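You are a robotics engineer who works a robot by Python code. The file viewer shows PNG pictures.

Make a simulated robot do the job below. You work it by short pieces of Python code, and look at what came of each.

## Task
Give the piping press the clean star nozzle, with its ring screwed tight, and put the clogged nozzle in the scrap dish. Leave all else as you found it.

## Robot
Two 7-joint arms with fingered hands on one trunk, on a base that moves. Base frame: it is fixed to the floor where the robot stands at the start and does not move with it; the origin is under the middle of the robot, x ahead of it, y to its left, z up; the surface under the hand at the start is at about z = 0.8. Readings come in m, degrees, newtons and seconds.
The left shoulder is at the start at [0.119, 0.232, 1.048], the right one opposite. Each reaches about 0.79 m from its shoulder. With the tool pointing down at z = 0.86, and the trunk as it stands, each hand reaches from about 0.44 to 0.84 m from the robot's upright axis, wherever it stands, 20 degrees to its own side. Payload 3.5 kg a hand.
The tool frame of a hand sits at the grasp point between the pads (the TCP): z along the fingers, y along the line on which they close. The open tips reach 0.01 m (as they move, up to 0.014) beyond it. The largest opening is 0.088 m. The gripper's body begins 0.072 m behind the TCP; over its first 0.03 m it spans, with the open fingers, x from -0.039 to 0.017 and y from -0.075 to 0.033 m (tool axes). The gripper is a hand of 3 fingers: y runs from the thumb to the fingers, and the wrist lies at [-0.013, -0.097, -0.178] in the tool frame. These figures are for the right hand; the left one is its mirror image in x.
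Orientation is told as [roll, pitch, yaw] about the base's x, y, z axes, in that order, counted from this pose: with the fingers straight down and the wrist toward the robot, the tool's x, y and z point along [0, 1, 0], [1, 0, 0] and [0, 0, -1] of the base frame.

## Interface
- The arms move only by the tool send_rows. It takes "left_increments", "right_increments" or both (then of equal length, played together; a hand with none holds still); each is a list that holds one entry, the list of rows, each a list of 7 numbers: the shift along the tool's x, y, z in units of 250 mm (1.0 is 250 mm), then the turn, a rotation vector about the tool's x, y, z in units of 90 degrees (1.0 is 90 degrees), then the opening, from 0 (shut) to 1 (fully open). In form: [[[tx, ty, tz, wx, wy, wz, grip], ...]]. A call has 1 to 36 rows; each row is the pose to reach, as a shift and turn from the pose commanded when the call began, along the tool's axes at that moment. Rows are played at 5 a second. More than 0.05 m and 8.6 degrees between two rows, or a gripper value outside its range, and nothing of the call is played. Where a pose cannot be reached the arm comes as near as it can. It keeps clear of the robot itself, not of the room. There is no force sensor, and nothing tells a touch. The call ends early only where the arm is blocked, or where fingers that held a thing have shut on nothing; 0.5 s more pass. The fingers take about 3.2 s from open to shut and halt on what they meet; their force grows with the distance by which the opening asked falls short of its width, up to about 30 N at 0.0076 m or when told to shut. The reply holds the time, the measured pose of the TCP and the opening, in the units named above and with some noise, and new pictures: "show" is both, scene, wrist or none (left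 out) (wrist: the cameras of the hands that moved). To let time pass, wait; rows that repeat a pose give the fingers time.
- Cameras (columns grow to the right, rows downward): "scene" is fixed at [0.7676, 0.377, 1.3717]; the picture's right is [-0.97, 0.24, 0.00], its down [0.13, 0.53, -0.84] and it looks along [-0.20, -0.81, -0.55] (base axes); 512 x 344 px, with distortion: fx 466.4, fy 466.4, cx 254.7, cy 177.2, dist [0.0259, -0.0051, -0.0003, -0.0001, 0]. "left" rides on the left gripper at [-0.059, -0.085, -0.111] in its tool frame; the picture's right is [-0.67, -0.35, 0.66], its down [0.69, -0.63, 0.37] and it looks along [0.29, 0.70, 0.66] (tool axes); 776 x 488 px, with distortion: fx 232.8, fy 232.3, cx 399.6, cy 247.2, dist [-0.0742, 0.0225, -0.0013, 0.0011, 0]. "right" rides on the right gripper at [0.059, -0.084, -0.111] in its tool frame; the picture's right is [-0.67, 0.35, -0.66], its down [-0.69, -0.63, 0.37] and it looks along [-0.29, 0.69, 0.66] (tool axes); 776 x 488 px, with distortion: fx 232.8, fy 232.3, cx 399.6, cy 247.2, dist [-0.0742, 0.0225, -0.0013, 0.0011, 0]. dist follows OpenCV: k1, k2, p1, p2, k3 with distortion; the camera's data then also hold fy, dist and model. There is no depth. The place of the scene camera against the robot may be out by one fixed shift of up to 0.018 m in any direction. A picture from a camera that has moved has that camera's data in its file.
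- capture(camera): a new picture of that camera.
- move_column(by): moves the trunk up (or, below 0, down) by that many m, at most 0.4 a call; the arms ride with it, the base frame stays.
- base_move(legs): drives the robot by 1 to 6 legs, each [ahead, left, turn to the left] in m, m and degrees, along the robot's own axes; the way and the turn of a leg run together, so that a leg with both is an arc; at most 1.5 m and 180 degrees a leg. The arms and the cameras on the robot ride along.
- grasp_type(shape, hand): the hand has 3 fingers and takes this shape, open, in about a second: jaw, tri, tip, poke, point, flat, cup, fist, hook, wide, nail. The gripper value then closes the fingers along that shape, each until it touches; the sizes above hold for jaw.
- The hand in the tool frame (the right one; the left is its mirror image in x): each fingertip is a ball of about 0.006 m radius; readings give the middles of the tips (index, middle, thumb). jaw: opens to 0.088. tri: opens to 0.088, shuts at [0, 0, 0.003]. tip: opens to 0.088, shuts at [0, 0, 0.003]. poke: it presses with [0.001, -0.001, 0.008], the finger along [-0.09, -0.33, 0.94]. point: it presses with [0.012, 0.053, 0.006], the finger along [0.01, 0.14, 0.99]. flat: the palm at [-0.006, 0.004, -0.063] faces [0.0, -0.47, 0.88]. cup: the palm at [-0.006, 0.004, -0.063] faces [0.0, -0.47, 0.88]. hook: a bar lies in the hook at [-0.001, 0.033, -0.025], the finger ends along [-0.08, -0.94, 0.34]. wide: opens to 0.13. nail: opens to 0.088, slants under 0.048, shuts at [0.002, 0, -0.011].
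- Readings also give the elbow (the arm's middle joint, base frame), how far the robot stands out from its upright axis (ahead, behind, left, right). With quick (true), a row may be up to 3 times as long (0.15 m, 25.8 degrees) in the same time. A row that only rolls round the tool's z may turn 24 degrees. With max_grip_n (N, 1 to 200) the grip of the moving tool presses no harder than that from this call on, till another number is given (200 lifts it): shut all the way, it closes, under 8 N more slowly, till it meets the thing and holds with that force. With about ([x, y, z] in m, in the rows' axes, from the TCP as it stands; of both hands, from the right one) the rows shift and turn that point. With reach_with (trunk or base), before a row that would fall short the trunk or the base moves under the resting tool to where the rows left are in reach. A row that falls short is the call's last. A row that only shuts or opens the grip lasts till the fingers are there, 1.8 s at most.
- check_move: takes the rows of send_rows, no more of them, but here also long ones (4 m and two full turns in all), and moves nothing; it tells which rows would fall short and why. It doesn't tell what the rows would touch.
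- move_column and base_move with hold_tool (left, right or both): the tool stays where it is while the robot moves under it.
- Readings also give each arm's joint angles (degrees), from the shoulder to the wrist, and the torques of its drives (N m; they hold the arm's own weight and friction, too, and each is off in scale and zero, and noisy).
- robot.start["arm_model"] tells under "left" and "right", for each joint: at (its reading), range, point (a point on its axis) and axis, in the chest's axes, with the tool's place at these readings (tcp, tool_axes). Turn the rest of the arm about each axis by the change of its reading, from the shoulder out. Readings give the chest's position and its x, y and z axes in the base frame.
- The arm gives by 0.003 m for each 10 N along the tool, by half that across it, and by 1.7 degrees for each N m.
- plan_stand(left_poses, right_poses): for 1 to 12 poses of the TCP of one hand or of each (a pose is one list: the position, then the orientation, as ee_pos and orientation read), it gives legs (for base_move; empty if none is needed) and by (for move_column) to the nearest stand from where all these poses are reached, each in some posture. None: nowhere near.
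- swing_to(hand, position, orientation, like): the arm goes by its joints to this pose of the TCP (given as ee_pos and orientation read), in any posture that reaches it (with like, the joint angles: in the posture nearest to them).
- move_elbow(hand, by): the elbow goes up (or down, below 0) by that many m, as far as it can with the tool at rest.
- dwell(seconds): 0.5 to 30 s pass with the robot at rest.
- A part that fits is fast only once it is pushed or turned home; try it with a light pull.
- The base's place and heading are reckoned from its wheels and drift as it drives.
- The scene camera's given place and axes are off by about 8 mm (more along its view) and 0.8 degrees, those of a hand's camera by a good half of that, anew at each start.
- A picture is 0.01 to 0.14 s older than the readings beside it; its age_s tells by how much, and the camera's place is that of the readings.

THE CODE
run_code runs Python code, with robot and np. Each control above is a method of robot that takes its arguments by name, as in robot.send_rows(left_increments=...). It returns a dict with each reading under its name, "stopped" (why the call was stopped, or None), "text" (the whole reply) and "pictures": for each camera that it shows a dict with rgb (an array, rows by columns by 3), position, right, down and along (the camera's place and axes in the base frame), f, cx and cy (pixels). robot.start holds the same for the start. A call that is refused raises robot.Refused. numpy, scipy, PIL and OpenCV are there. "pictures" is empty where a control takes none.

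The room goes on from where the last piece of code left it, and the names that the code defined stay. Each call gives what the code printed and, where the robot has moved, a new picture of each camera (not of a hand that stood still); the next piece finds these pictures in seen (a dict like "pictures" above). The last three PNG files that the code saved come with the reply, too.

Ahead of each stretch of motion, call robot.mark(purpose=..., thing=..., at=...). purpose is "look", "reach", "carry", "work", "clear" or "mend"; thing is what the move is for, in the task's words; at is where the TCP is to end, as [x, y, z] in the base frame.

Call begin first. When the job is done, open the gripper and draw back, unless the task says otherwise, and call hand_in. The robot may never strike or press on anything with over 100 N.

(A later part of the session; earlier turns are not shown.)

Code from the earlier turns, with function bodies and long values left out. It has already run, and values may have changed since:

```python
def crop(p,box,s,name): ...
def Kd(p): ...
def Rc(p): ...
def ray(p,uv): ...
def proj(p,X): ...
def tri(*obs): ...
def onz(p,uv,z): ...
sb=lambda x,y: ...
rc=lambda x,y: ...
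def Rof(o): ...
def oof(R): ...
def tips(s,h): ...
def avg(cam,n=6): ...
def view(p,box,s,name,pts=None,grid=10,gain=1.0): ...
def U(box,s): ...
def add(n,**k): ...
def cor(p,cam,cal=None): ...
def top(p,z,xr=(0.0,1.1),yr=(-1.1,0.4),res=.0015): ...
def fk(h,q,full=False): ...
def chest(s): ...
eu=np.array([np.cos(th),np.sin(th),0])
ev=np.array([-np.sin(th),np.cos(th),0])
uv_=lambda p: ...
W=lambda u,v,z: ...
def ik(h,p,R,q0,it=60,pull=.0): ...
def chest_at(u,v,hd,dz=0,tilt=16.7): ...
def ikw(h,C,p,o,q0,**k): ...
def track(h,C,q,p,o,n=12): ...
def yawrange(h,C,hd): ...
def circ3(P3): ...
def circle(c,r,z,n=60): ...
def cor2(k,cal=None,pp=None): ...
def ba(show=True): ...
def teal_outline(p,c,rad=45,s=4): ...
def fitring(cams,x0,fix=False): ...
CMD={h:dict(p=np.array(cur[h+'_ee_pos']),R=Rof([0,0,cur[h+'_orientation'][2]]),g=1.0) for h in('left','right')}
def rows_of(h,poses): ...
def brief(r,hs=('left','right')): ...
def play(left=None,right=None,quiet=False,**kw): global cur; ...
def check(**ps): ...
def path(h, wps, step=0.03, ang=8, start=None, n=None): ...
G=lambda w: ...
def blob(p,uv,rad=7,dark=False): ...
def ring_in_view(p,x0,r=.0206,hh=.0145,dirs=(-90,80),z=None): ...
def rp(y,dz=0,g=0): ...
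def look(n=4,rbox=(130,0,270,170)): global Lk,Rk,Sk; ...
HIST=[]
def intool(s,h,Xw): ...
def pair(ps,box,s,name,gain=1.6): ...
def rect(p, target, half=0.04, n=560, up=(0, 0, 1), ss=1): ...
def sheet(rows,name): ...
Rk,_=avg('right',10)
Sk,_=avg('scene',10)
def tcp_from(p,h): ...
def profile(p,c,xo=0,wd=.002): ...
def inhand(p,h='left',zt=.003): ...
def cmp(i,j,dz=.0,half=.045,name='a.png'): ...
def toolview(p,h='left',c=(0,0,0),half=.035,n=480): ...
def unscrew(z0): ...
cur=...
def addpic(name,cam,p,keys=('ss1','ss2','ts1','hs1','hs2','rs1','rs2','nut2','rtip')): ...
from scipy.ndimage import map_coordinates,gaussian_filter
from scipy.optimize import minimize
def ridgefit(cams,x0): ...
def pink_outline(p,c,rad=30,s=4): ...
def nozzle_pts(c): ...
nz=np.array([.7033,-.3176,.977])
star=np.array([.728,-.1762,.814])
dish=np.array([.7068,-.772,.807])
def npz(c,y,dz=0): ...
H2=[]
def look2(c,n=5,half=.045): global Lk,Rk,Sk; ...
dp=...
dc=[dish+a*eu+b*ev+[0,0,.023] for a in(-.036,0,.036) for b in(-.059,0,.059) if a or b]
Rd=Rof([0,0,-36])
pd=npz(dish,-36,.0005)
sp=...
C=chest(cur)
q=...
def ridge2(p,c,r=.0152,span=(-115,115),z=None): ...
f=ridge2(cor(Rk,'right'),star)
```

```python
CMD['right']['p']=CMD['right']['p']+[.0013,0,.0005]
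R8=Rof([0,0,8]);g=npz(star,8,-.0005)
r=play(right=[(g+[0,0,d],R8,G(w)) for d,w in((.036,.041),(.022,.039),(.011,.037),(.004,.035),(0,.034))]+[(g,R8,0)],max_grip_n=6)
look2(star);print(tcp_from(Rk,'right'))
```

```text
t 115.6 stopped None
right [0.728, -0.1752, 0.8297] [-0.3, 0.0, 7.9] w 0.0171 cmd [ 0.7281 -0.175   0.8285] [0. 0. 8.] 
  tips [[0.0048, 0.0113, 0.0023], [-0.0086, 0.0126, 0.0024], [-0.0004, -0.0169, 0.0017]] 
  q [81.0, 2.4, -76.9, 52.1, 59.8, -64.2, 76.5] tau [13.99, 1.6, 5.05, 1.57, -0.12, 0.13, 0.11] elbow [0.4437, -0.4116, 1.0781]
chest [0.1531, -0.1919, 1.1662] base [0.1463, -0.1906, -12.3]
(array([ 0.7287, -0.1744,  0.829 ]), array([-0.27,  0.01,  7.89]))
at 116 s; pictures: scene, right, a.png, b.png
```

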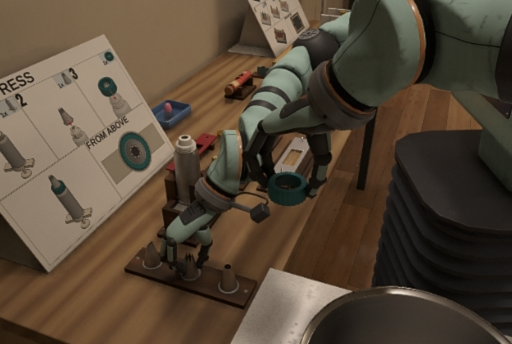

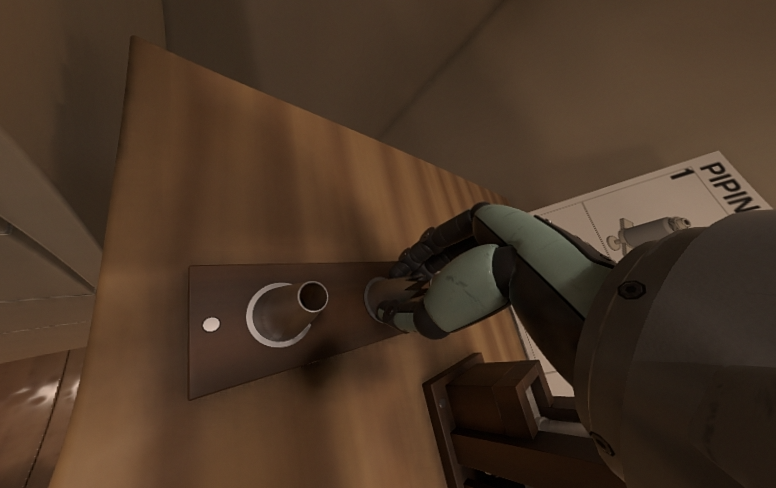

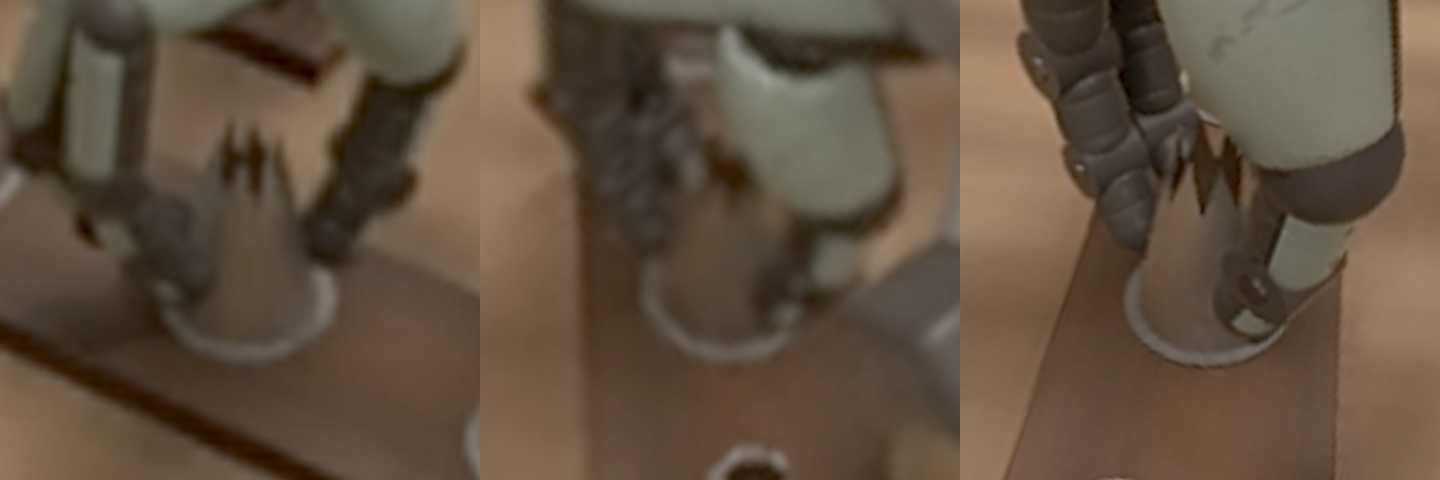

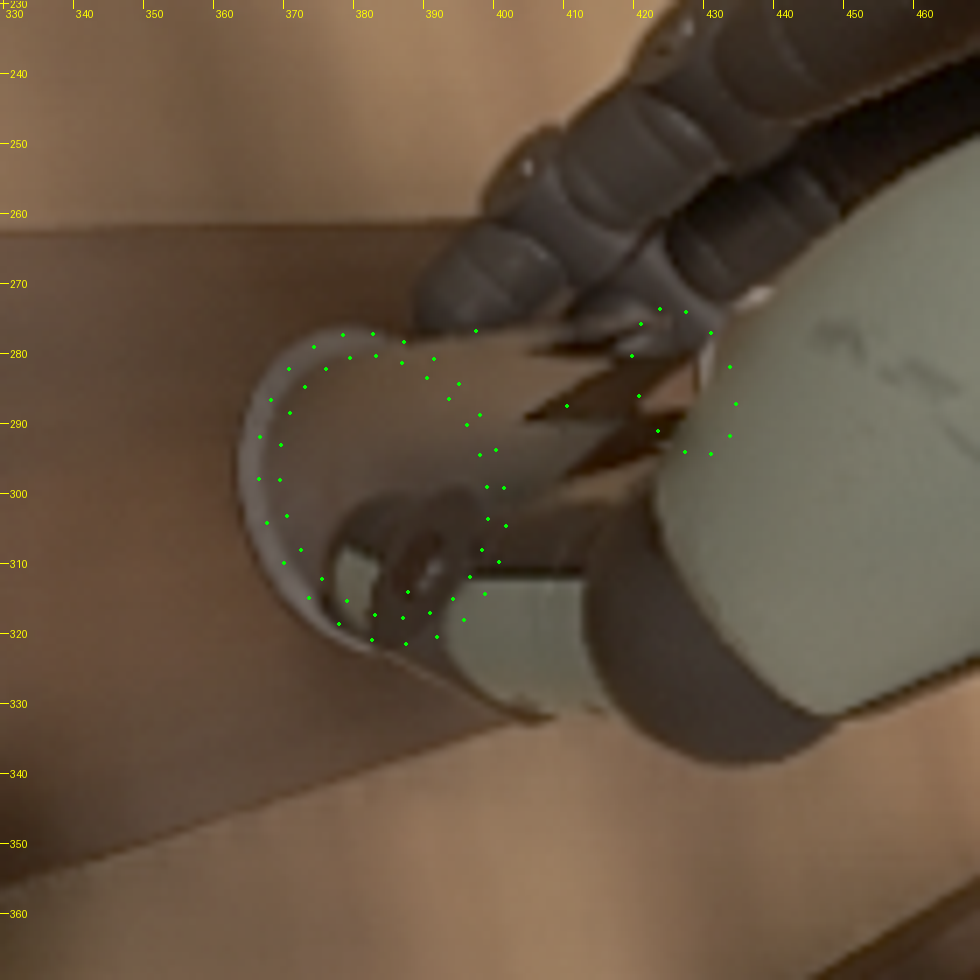

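```python
robot.mark(purpose='carry',thing='clean star nozzle',at=list(npz(nz,0)))
upn=[(g+[0,0,d],R8,0) for d in(.005,.013,.025,.042)]
cp_=path('right',[(g+[0,-.008,.12],[0,0,7],0),([.718,-.235,1.016],[0,0,4],0),(npz(nz,0,.03),[0,0,0],0),(npz(nz,0,.018),[0,0,0],0)],start=(upn[-1][0],[0,0,8],0),step=.022)
print([p.round(3).tolist() for p,_,_ in cp_])
r=play(right=upn+cp_)
look2(nz,8,half=.04);print(tcp_from(Rk,'right'))
```

```text
[[0.728, -0.176, 0.893], [0.728, -0.178, 0.914], [0.728, -0.18, 0.934], [0.728, -0.184, 0.952], [0.727, -0.192, 0.973], [0.724, -0.205, 0.993], [0.721, -0.22, 1.009], [0.718, -0.236, 1.016], [0.714, -0.258, 1.019], [0.709, -0.285, 1.02], [0.705, -0.308, 1.022], [0.704, -0.316, 1.022], [0.704, -0.316, 1.01]]
t 119.4 stopped None
right [0.7025, -0.3162, 1.0096] [0.0, 0.4, 0.0] w 0.0173 cmd [ 0.7036 -0.3164  1.01  ] [0. 0. 0.] 
  tips [[0.0048, 0.0113, 0.0023], [-0.0107, 0.0125, 0.0034], [-0.0004, -0.0169, 0.0017]] 
  q [87.6, 34.7, -64.6, 90.1, 82.1, -92.9, 89.4] tau [14.37, 4.34, 6.63, 1.23, -0.19, 0.03, 0.06] elbow [0.4333, -0.559, 1.1622]
chest [0.1546, -0.1921, 1.1659] base [0.1463, -0.1906, -12.3]
(array([ 0.7022, -0.3154,  1.01  ]), array([-0.03,  0.53,  0.01]))
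at 119 s; pictures: scene, right, a.png, b.png
```

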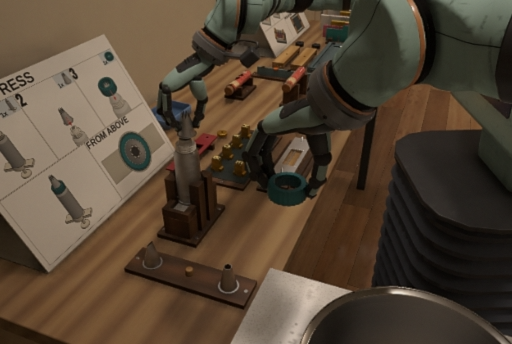

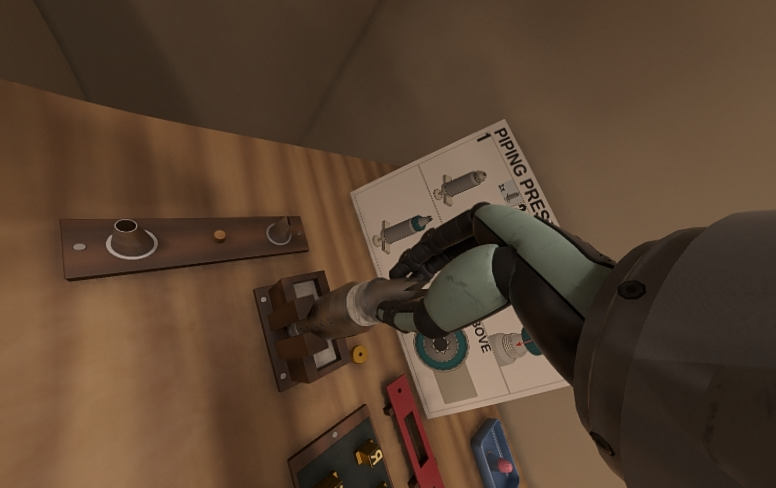

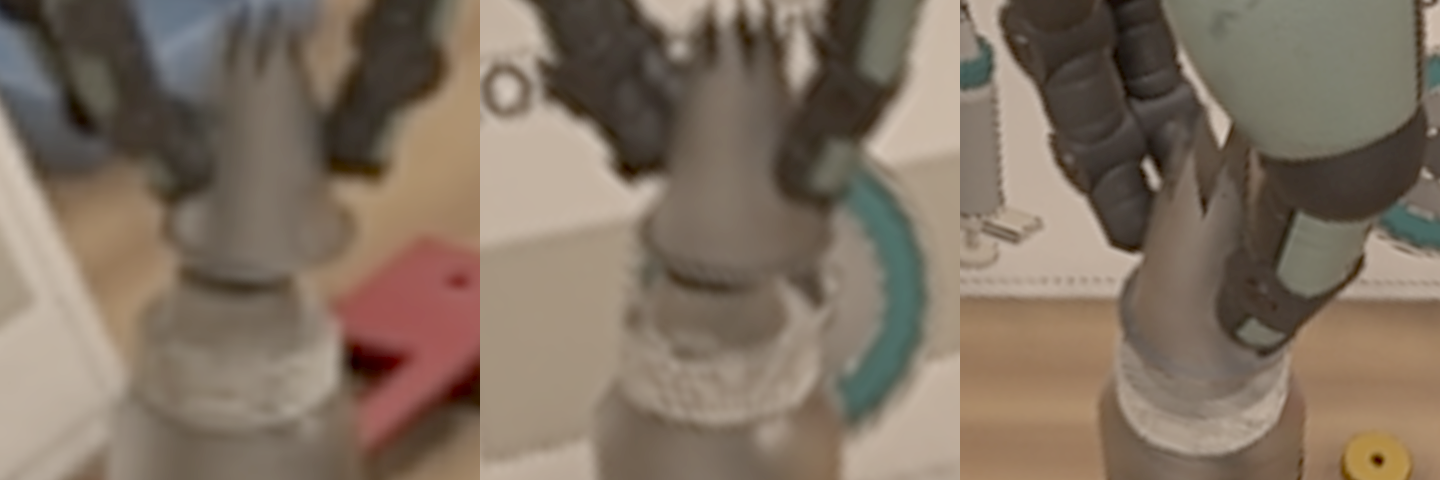

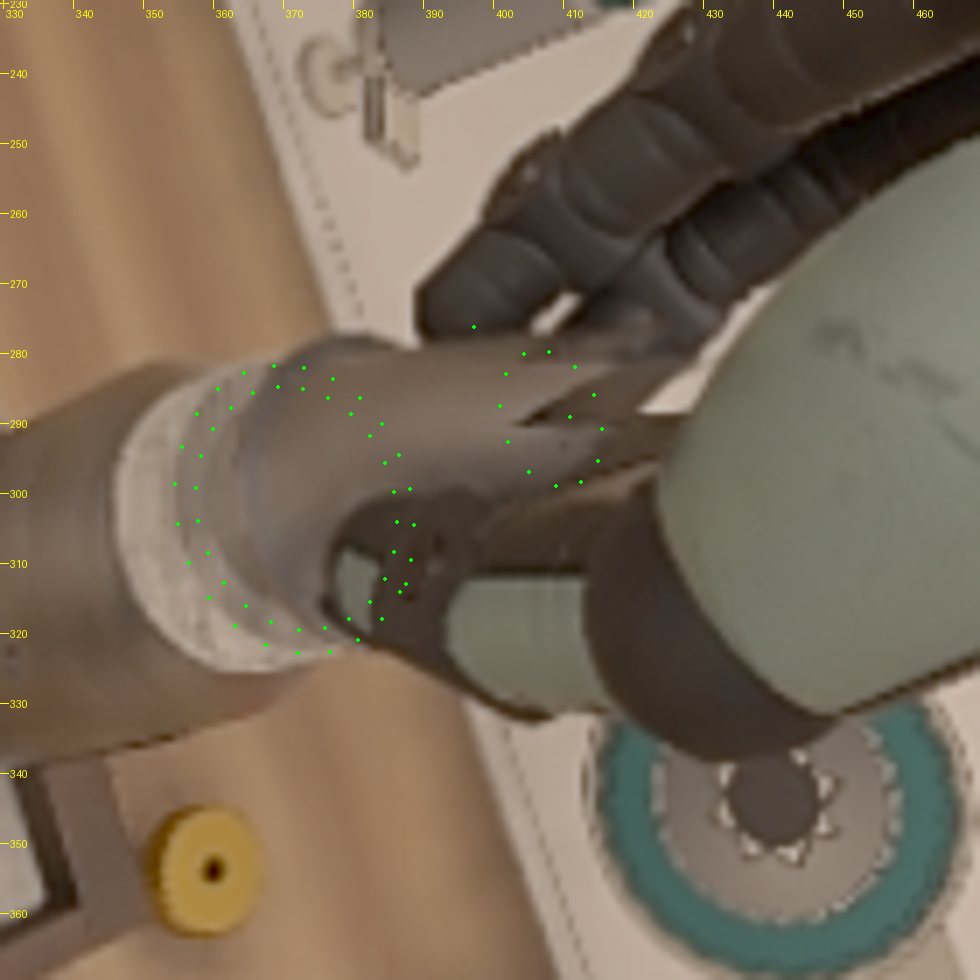

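```python
R00=Rof([0,0,0]);tg=npz(nz,0)+[.0034,-.0016,0]
r=play(right=[(tg+[0,0,.015],R00,0),(tg+[0,0,.0115],R00,0)])
look2(nz,8,half=.04);print(tcp_from(Rk,'right'))
```

```text
t 120.3 stopped None
right [0.7072, -0.3178, 1.0049] [-0.1, 0.3, 0.0] w 0.0173 cmd [ 0.707  -0.318   1.0035] [0. 0. 0.] 
  tips [[0.0048, 0.0113, 0.0023], [-0.0107, 0.0125, 0.0034], [-0.0004, -0.0169, 0.0017]] 
  q [87.0, 34.3, -64.8, 88.9, 80.9, -91.8, 88.3] tau [14.29, 3.48, 6.74, 0.71, -0.2, 0.09, 0.08] elbow [0.4383, -0.5571, 1.1563]
chest [0.1543, -0.1921, 1.1659] base [0.1463, -0.1906, -12.3]
(array([ 0.7068, -0.3183,  1.0043]), array([-0.05,  0.41, -0.12]))
at 120 s; pictures: scene, right, a.png, b.png
```

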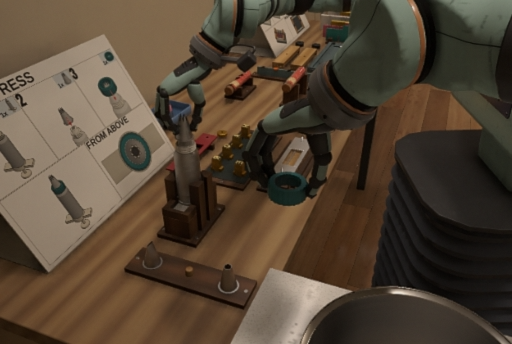

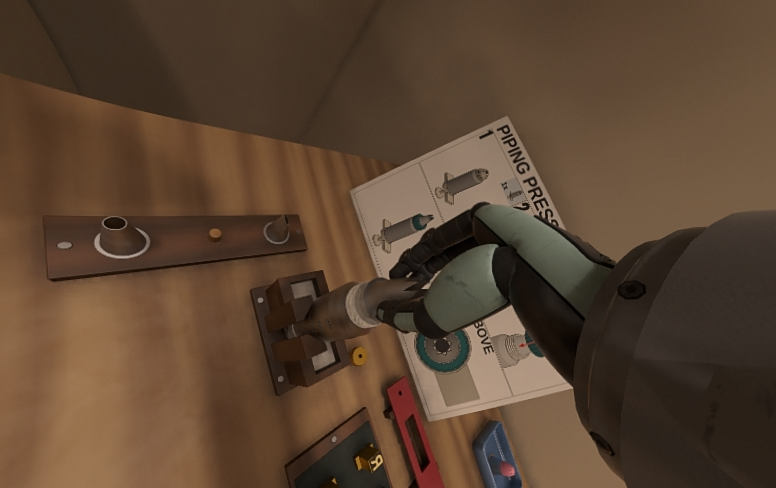

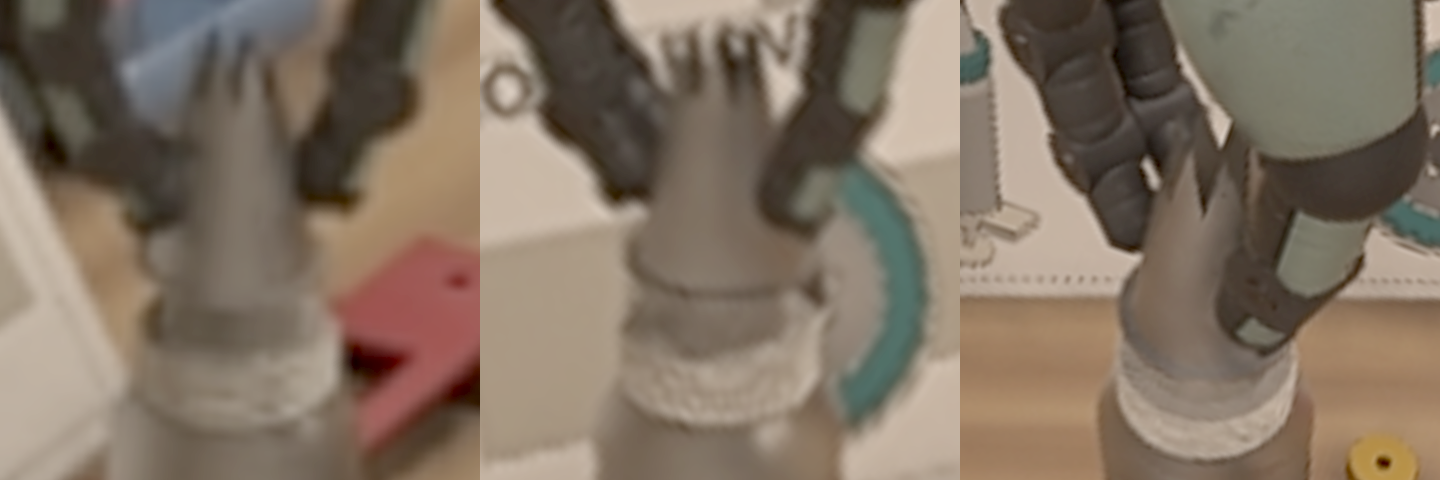

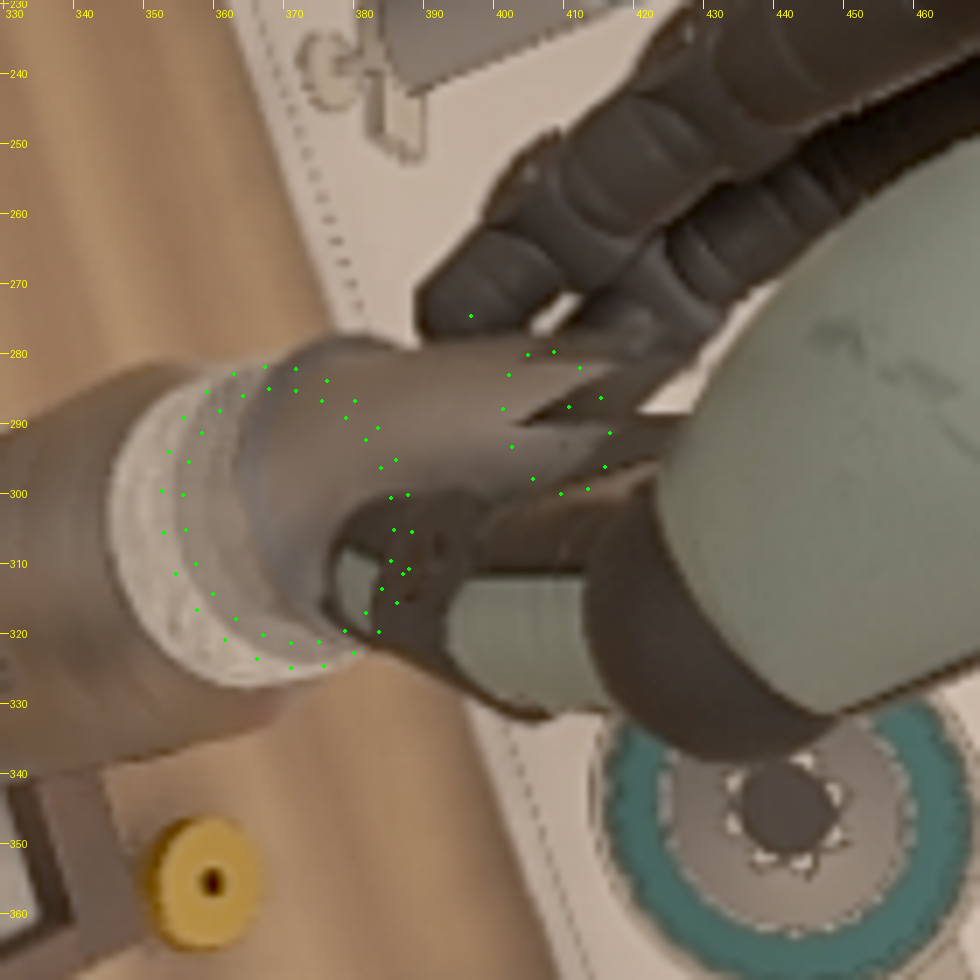

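```python
tg=tg+[-.0005,.0004,0]
r=play(right=[(tg+[0,0,d],R00,0) for d in(.008,.0045,.0015,-.001,-.0025)])
look2(nz,8,half=.04);print(tcp_from(Rk,'right'))
def row3(e,c,half=.04): return [rect(cor(e[1],'scene'),c,half,n=480),rect(cor(e[3],'left'),c,half,n=480),toolview(e[2],'right',half=half)]
sheet([row3(H2[1],nz+[0,0,.015]),row3(H2[-1],nz+[0,0,.015])],'a.png')
```

```text
t 121.8 stopped None
right [0.7051, -0.3165, 0.992] [-0.1, 0.2, 0.0] w 0.0178 cmd [ 0.7065 -0.3176  0.9895] [0. 0. 0.] 
  tips [[0.0048, 0.0113, 0.0023], [-0.0094, 0.0125, 0.003], [-0.0003, -0.0163, 0.0019]] 
  q [85.8, 33.8, -65.3, 88.8, 79.1, -90.7, 88.3] tau [12.21, 3.17, 5.15, 0.9, 0.11, 0.0, 0.1] elbow [0.4352, -0.5578, 1.1492]
chest [0.1529, -0.1928, 1.1658] base [0.1463, -0.1906, -12.3]
(array([ 0.7059, -0.3175,  0.9917]), array([-0.14,  0.33, -0.16]))
at 122 s; pictures: scene, right, b.png, a.png
```

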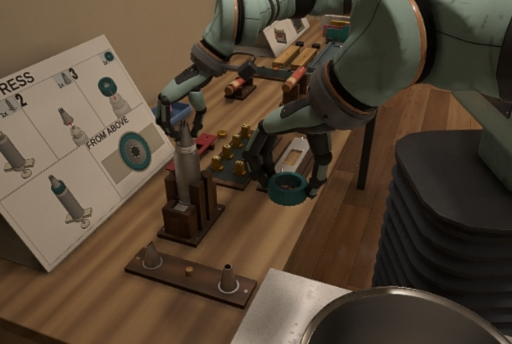

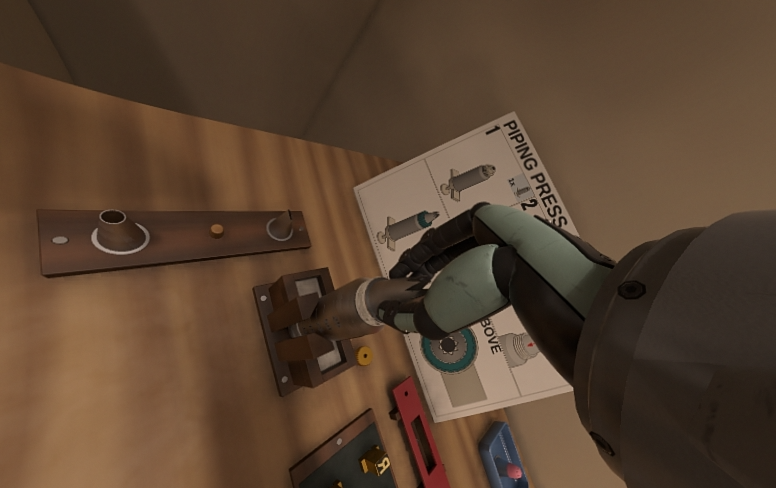

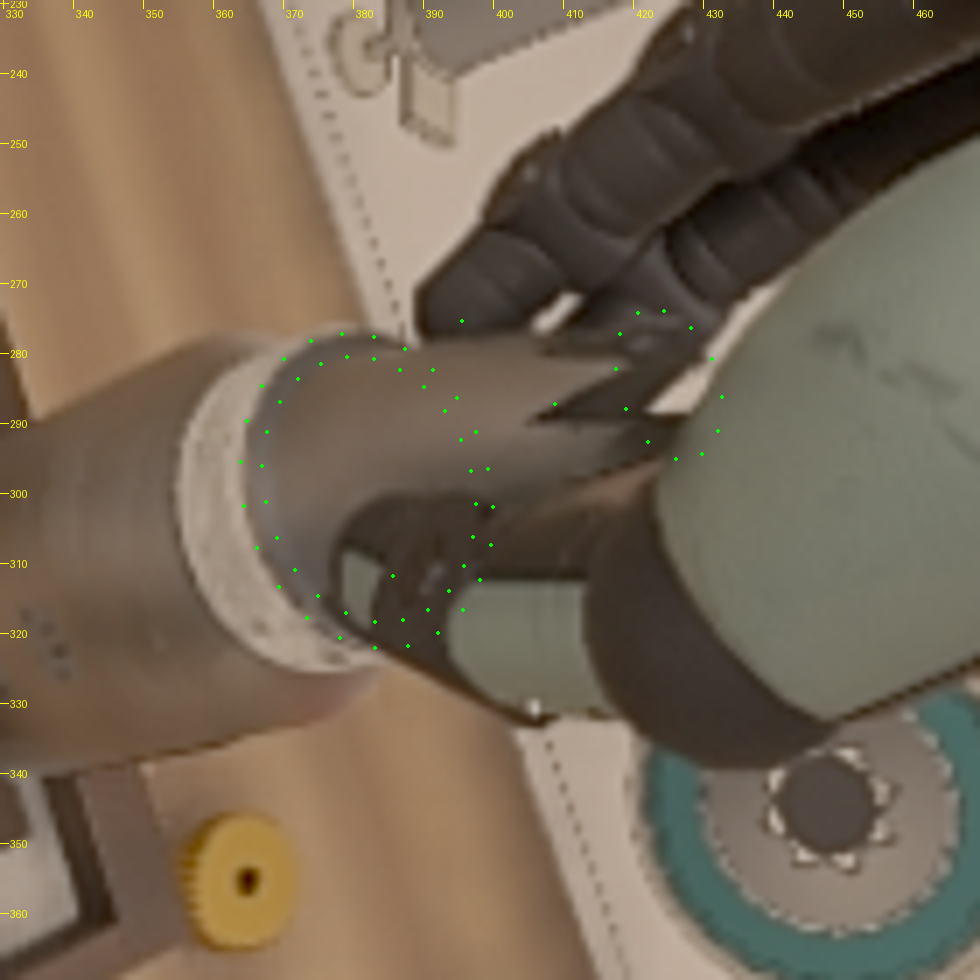

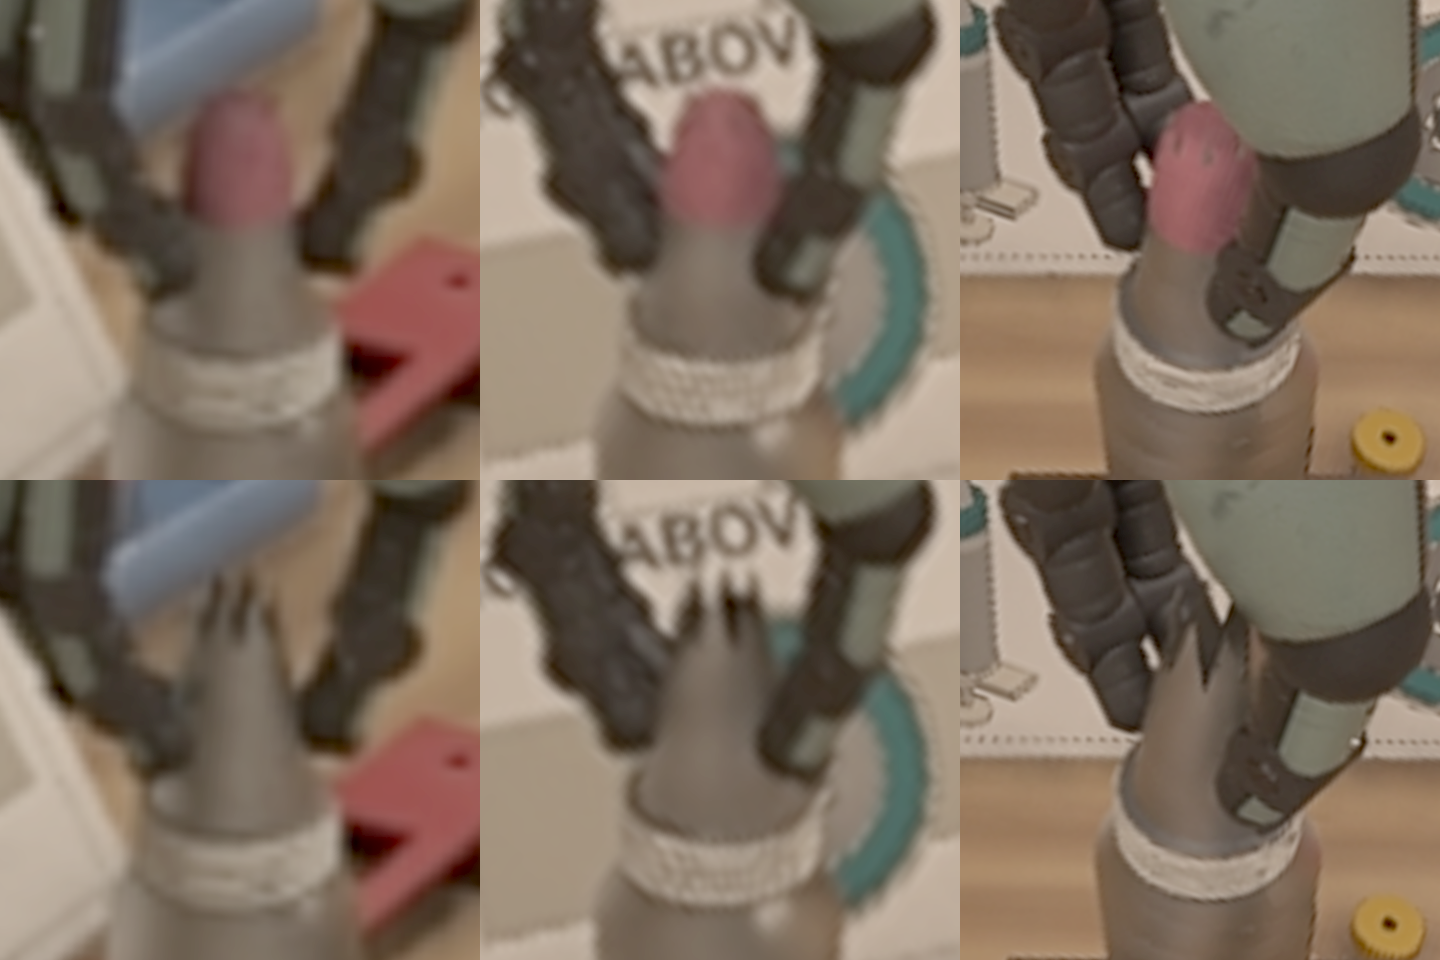

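```python
rel=[(tg+[0,0,-.001],R00,0),(tg+[0,0,-.001],R00,G(.038)),(tg+[0,0,.012],R00,G(.042)),(tg+[0,0,.032],R00,G(.046))]
rpark=np.array([.65,-.61,1.03])
away=path('right',[(tg+[0,-.012,.055],[0,0,2],G(.05)),(rpark,[0,0,35],1)],start=(rel[-1][0],[0,0,0],G(.046)),step=.035)
c=check(right=rel+away)
if c['text'].startswith('every row'):
    robot.mark(purpose='clear',thing='clean star nozzle',at=list(rpark))
    r=play(right=rel+away)
    look2(nz,8)
    sheet([[rect(cor(Rk,'right'),nz+[0,0,.01],.045,n=480),rect(cor(Sk,'scene'),nz+[0,0,.01],.045,n=480),rect(cor(Lk,'left'),nz+[0,0,.01],.045,n=480)]],'a.png')
    sheet([[toolview(HIST[-2][3]),toolview(HIST[-1][3]),toolview(Lk)]],'b.png');print(inhand(HIST[-2][3]),inhand(HIST[-1][3]),inhand(Lk));brief(cur,['left'])
    pl=np.array(cur['left_ee_pos'])
    view(Sk,(240,130,340,215),10,'c.png',proj(cor(Sk,'scene'),np.vstack([circle(pl,.021,pl[2]-.003+d,24) for d in(-.0075,.0075)])),gain=1.6)
```

```text
every row is in reach
right fingertips at the last pose, as now bent (base frame): [[0.656, -0.598, 1.027], [0.665, -0.611, 1.027], [0.636, -0.618, 1.028]]
t 126.3 stopped None
right [0.6469, -0.6104, 1.0319] [0.2, -0.3, 34.9] w 0.0831 cmd [ 0.65 -0.61  1.03] [ 0.  0. 35.] 
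  tips [[0.0053, 0.0487, 0.0025], [-0.0092, 0.0498, 0.0034], [-0.0003, -0.0496, 0.0008]] 
  q [63.8, 68.2, -38.7, 82.0, 120.2, -81.9, -0.6] tau [12.63, 7.69, 6.5, 1.49, 0.23, 0.29, 0.09] elbow [0.2944, -0.7049, 1.1462]
chest [0.1521, -0.1951, 1.1656] base [0.1463, -0.1906, -12.3]
(array([ 0.0027, -0.0006,  0.003 ]), np.float64(0.74)) (array([ 0.003 , -0.0001,  0.003 ]), np.float64(0.52)) (array([0.0032, 0.    , 0.003 ]), np.float64(0.61))
t 126.3 stopped None
left [0.6211, -0.0181, 1.076] [0.1, 0.1, -44.8] w 0.0376 cmd [ 0.62  -0.02   1.075] [  0.   0. -45.] 
  tips [[-0.0055, 0.0228, 0.0028], [0.0093, 0.0248, 0.003], [0.0004, -0.0257, 0.0012]] 
  q [108.6, 103.0, -94.4, 128.0, 112.5, -55.4, 30.8] tau [5.46, 0.13, 3.43, -0.99, 0.0, 0.24, -0.08] elbow [0.3761, 0.2828, 1.2801]
chest [0.1521, -0.1951, 1.1656] base [0.1463, -0.1906, -12.3]
at 126 s; pictures: scene, right, a.png, b.png, c.png
```

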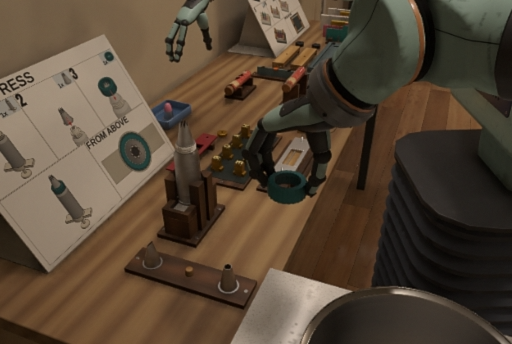

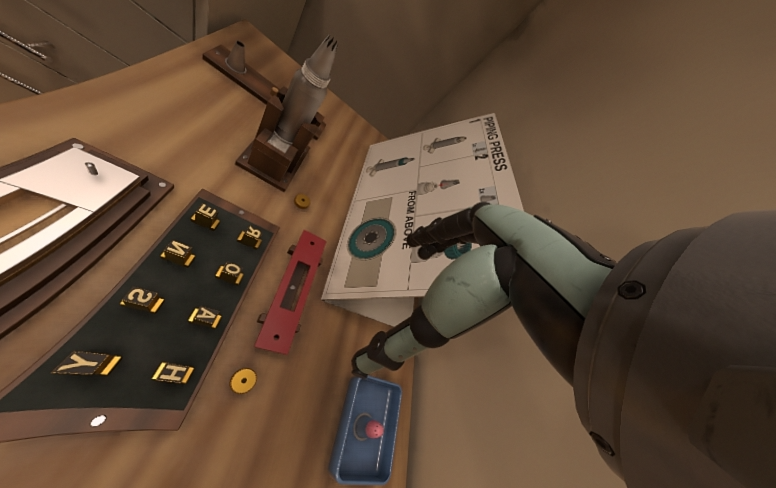

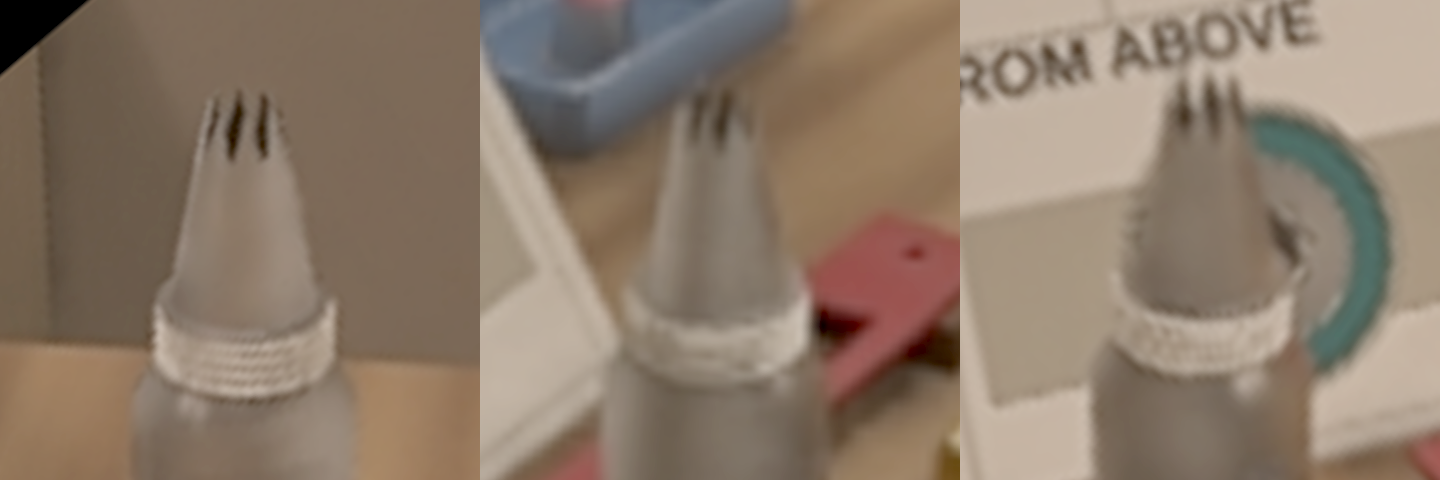

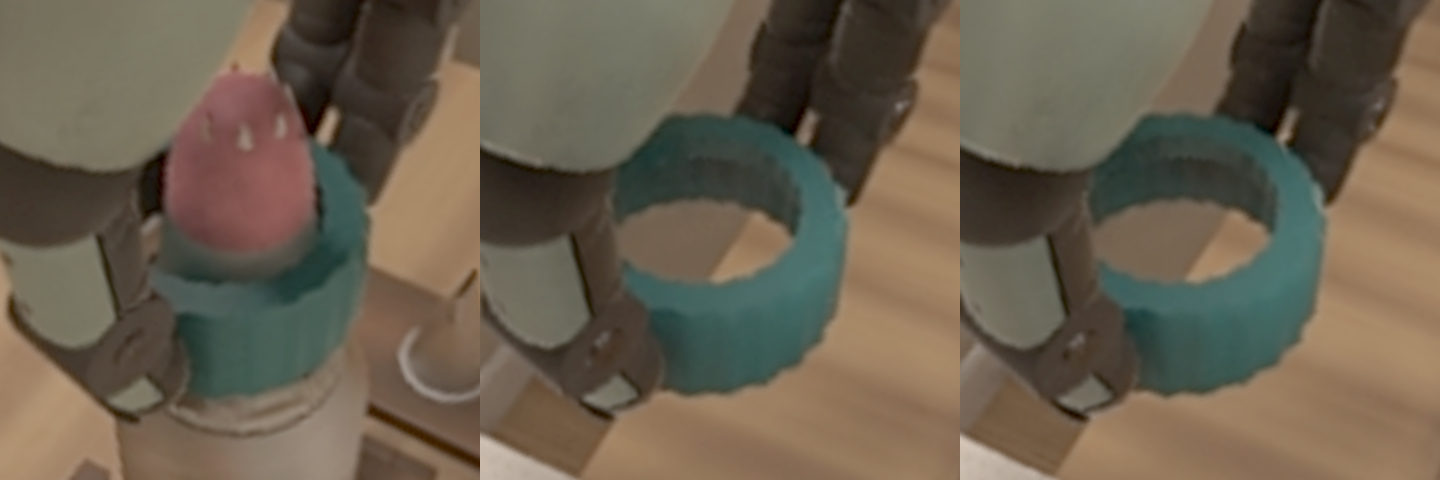

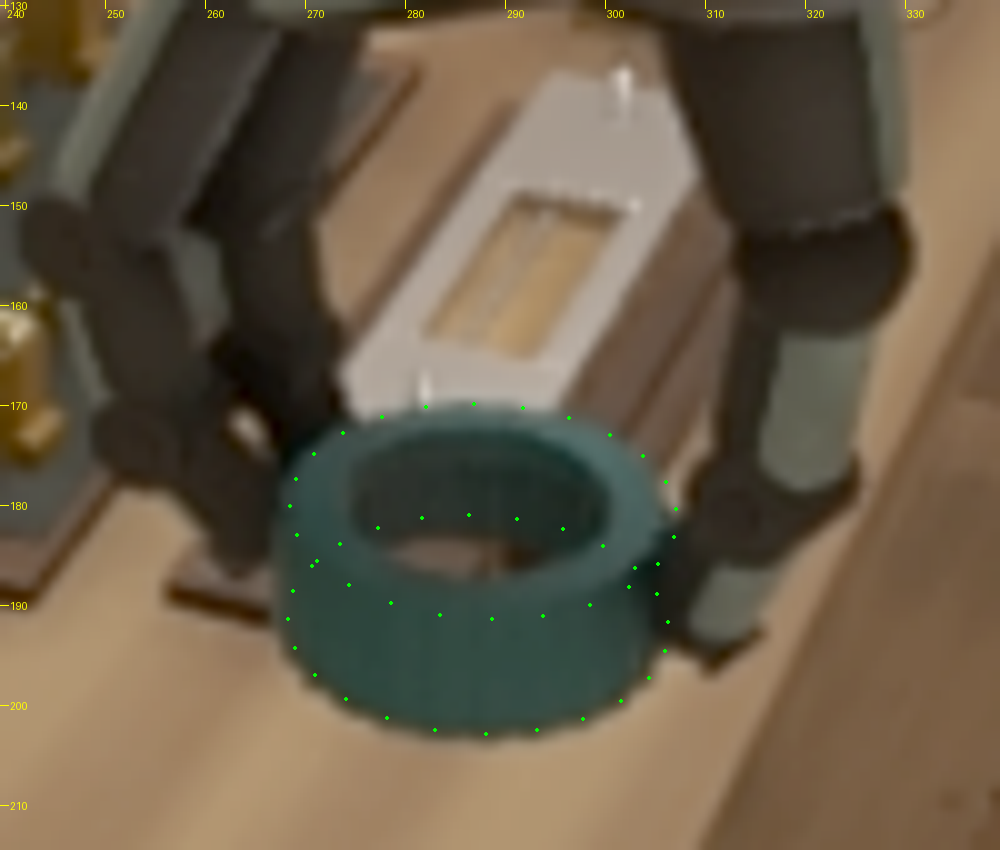

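```python
ring=np.array([.7035,-.3178,.9725]);off=np.array([.0025,0,.003])
lp=path('left',[(rp(50,.085)[0]+[0,.012,0],[0,0,42],0),(rp(50,.066)[0],[0,0,50],0)],step=.03)+[rp(50,d) for d in(.055,.043,.032,.023,.018)]
c=check(left=lp)
if c['text'].startswith('every row'):
    robot.mark(purpose='carry',thing='ring of the piping press',at=list(rp(50,.008)[0]))
    r=play(left=lp,max_grip_n=10)
def look3(n=6,dz=.01,half=.04,ref=None):
    global Lk,Sk,Rk
    Lk,_=avg('left',n);Sk,_=avg('scene',n);Rk,_=avg('right',n);HIST.append((cur,Sk,Rk,Lk))
    f=lambda e:[rect(cor(e[2],'right'),ring+[0,0,dz],half,n=480),rect(cor(e[1],'scene'),ring+[0,0,dz],half,n=480),toolview(e[3])]
    sheet([f(HIST[k]) for k in([ref] if ref is not None else [])+[-1]],'a.png');print('inhand',inhand(Lk),tcp_from(Lk,'left'))
look3()
```

```text
every row is in reach
left fingertips at the last pose, as now bent (base frame): [[0.724, -0.304, 0.991], [0.715, -0.294, 0.991], [0.689, -0.339, 0.992]]
t 130.0 stopped None
left [0.7053, -0.3202, 0.9946] [0.0, 0.0, 50.3] w 0.0362 cmd [ 0.7054 -0.3194  0.9935] [ 0.  0. 50.] 
  tips [[-0.0055, 0.0228, 0.0028], [0.0093, 0.0248, 0.003], [-0.0008, -0.0258, 0.0029]] 
  q [119.6, 8.8, -116.0, 54.3, 136.1, -104.8, 157.2] tau [10.85, 7.55, 1.02, -2.25, -0.28, -0.07, -0.17] elbow [0.5021, -0.1432, 1.2664]
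chest [0.1538, -0.1964, 1.1661] base [0.1463, -0.1906, -12.3]
inhand (array([ 0.0028, -0.0014,  0.003 ]), np.float64(0.99)) (array([ 0.7051, -0.3189,  0.9947]), array([-1.000e-02,  6.000e-02,  5.026e+01]))
at 130 s; pictures: scene, left, a.png
```

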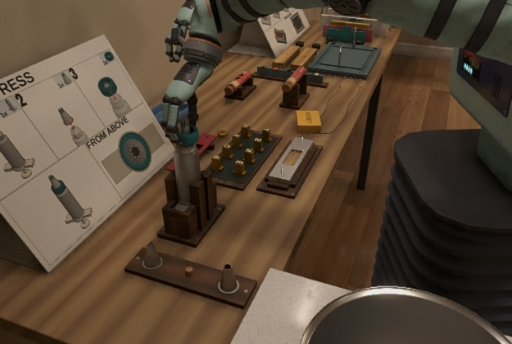

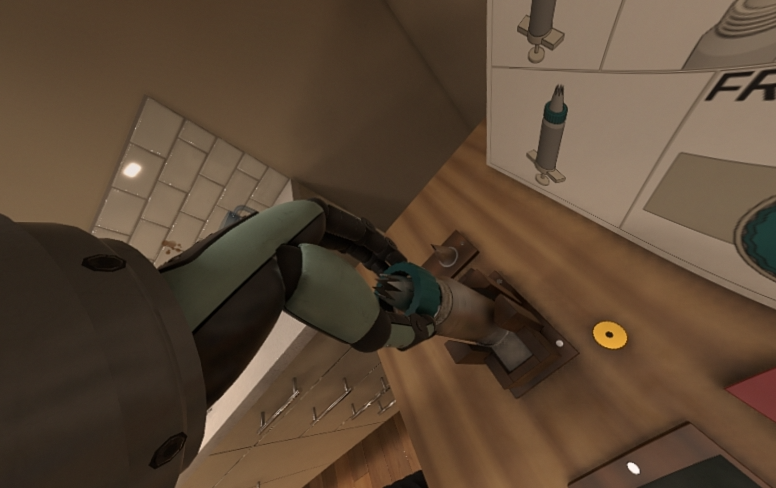

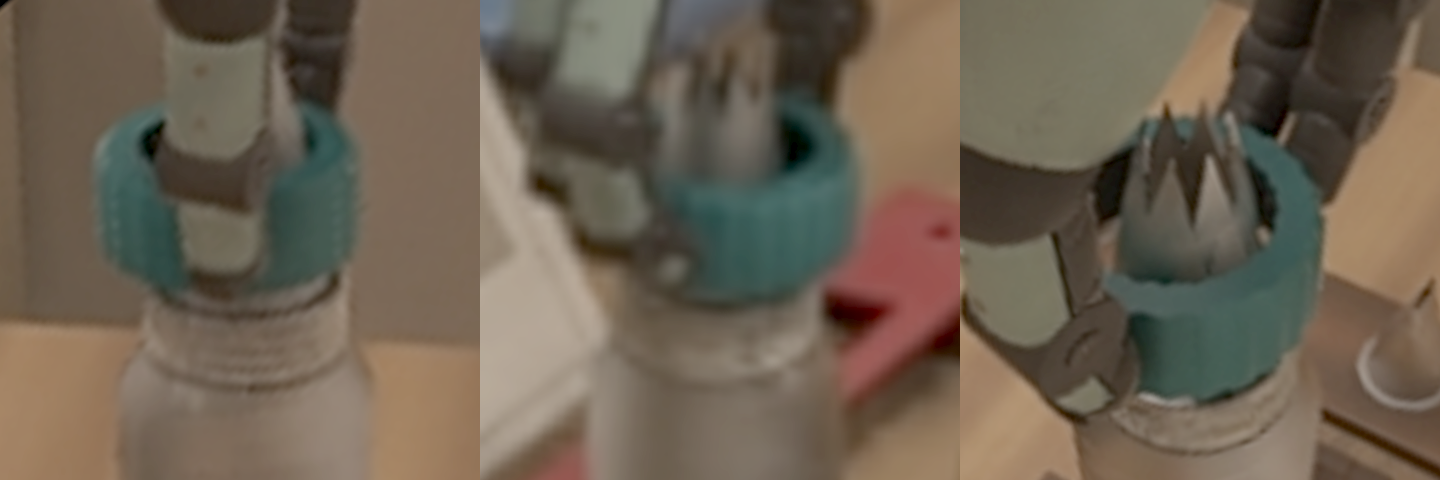

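```python
ring=np.array([.7044,-.3190,.9725]);off=np.array([.0037,.0003,.003]);print(rp(50)[0])
r=play(left=[rp(50,d) for d in(.016,.013,.010,.008,.0062)])
look3(ref=-2)
```

```text
[ 0.70704153 -0.32160813  0.9755    ]
t 131.5 stopped None
left [0.7078, -0.3213, 0.9854] [-0.1, 0.1, 50.1] w 0.0364 cmd [ 0.707  -0.3216  0.9817] [ 0.  0. 50.] 
  tips [[-0.0055, 0.0228, 0.0028], [0.0093, 0.0248, 0.003], [-0.0013, -0.0244, 0.0033]] 
  q [118.2, 7.8, -116.1, 52.9, 135.1, -104.2, 156.8] tau [9.39, 6.26, 1.15, -1.75, 0.22, -0.01, -0.16] elbow [0.5031, -0.1441, 1.2538]
chest [0.1533, -0.1964, 1.1662] base [0.1463, -0.1906, -12.3]
inhand (array([ 0.0031, -0.0001,  0.003 ]), np.float64(0.74)) (array([ 0.7081, -0.3202,  0.9837]), array([-1.600e-01, -3.000e-02,  5.028e+01]))
at 131 s; pictures: scene, left, a.png
```

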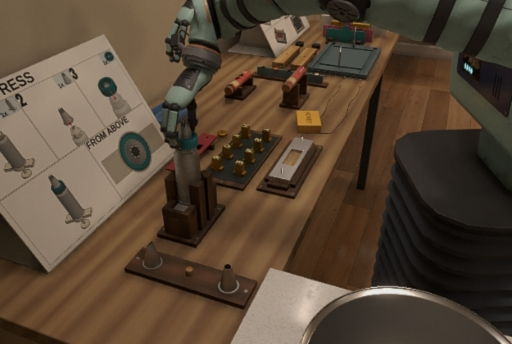

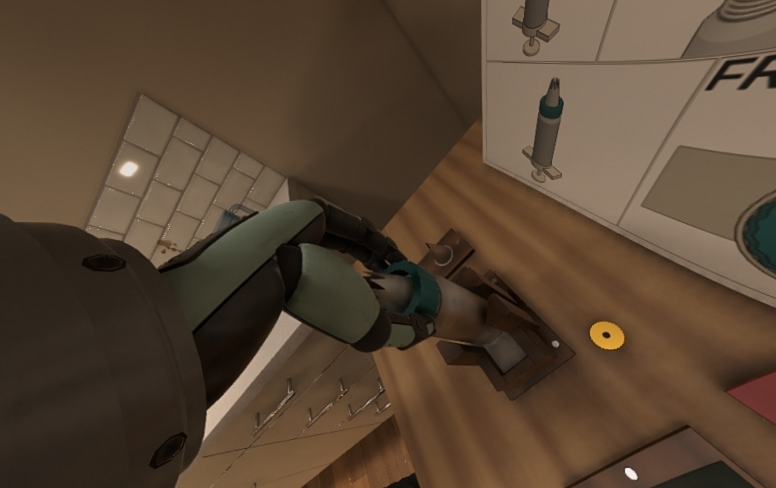

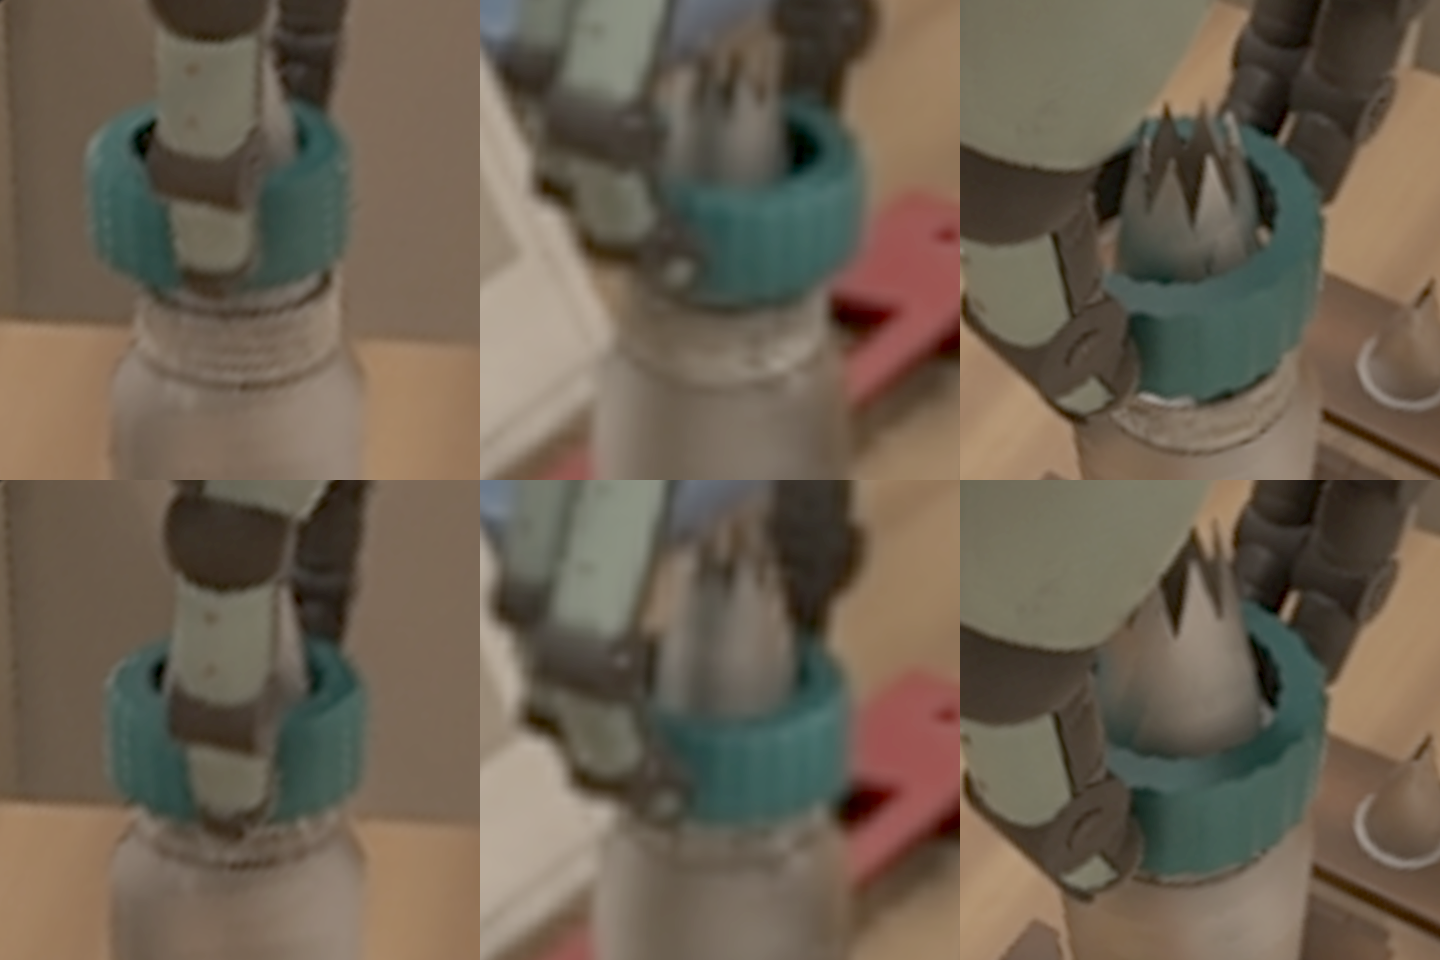

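```python
robot.mark(purpose='work',thing='ring of the piping press',at=list(rp(-110,.0052)[0]))
r=play(left=[rp(y,.0062-.001*(50-y)/160) for y in [47]+list(range(42,-111,-8))])
look3(ref=-2)
```

```text
t 136.2 stopped None
left [0.7006, -0.317, 0.9827] [-0.1, -0.1, -110.0] w 0.0363 cmd [ 0.701  -0.3175  0.9807] [   0.    0. -110.] 
  tips [[-0.0055, 0.0228, 0.0028], [0.0093, 0.0248, 0.003], [-0.0003, -0.025, 0.0029]] 
  q [90.0, 30.3, -69.9, 56.8, 141.3, -81.5, -36.3] tau [10.71, 6.68, 2.68, 0.46, -0.04, 0.04, -0.14] elbow [0.5604, -0.0054, 1.1658]
chest [0.1538, -0.1963, 1.1659] base [0.1463, -0.1906, -12.3]
inhand (array([0.0029, 0.0003, 0.003 ]), np.float64(0.66)) (array([ 0.7016, -0.3175,  0.9822]), array([  -0.13,   -0.19, -109.95]))
at 136 s; pictures: scene, left, a.png
```

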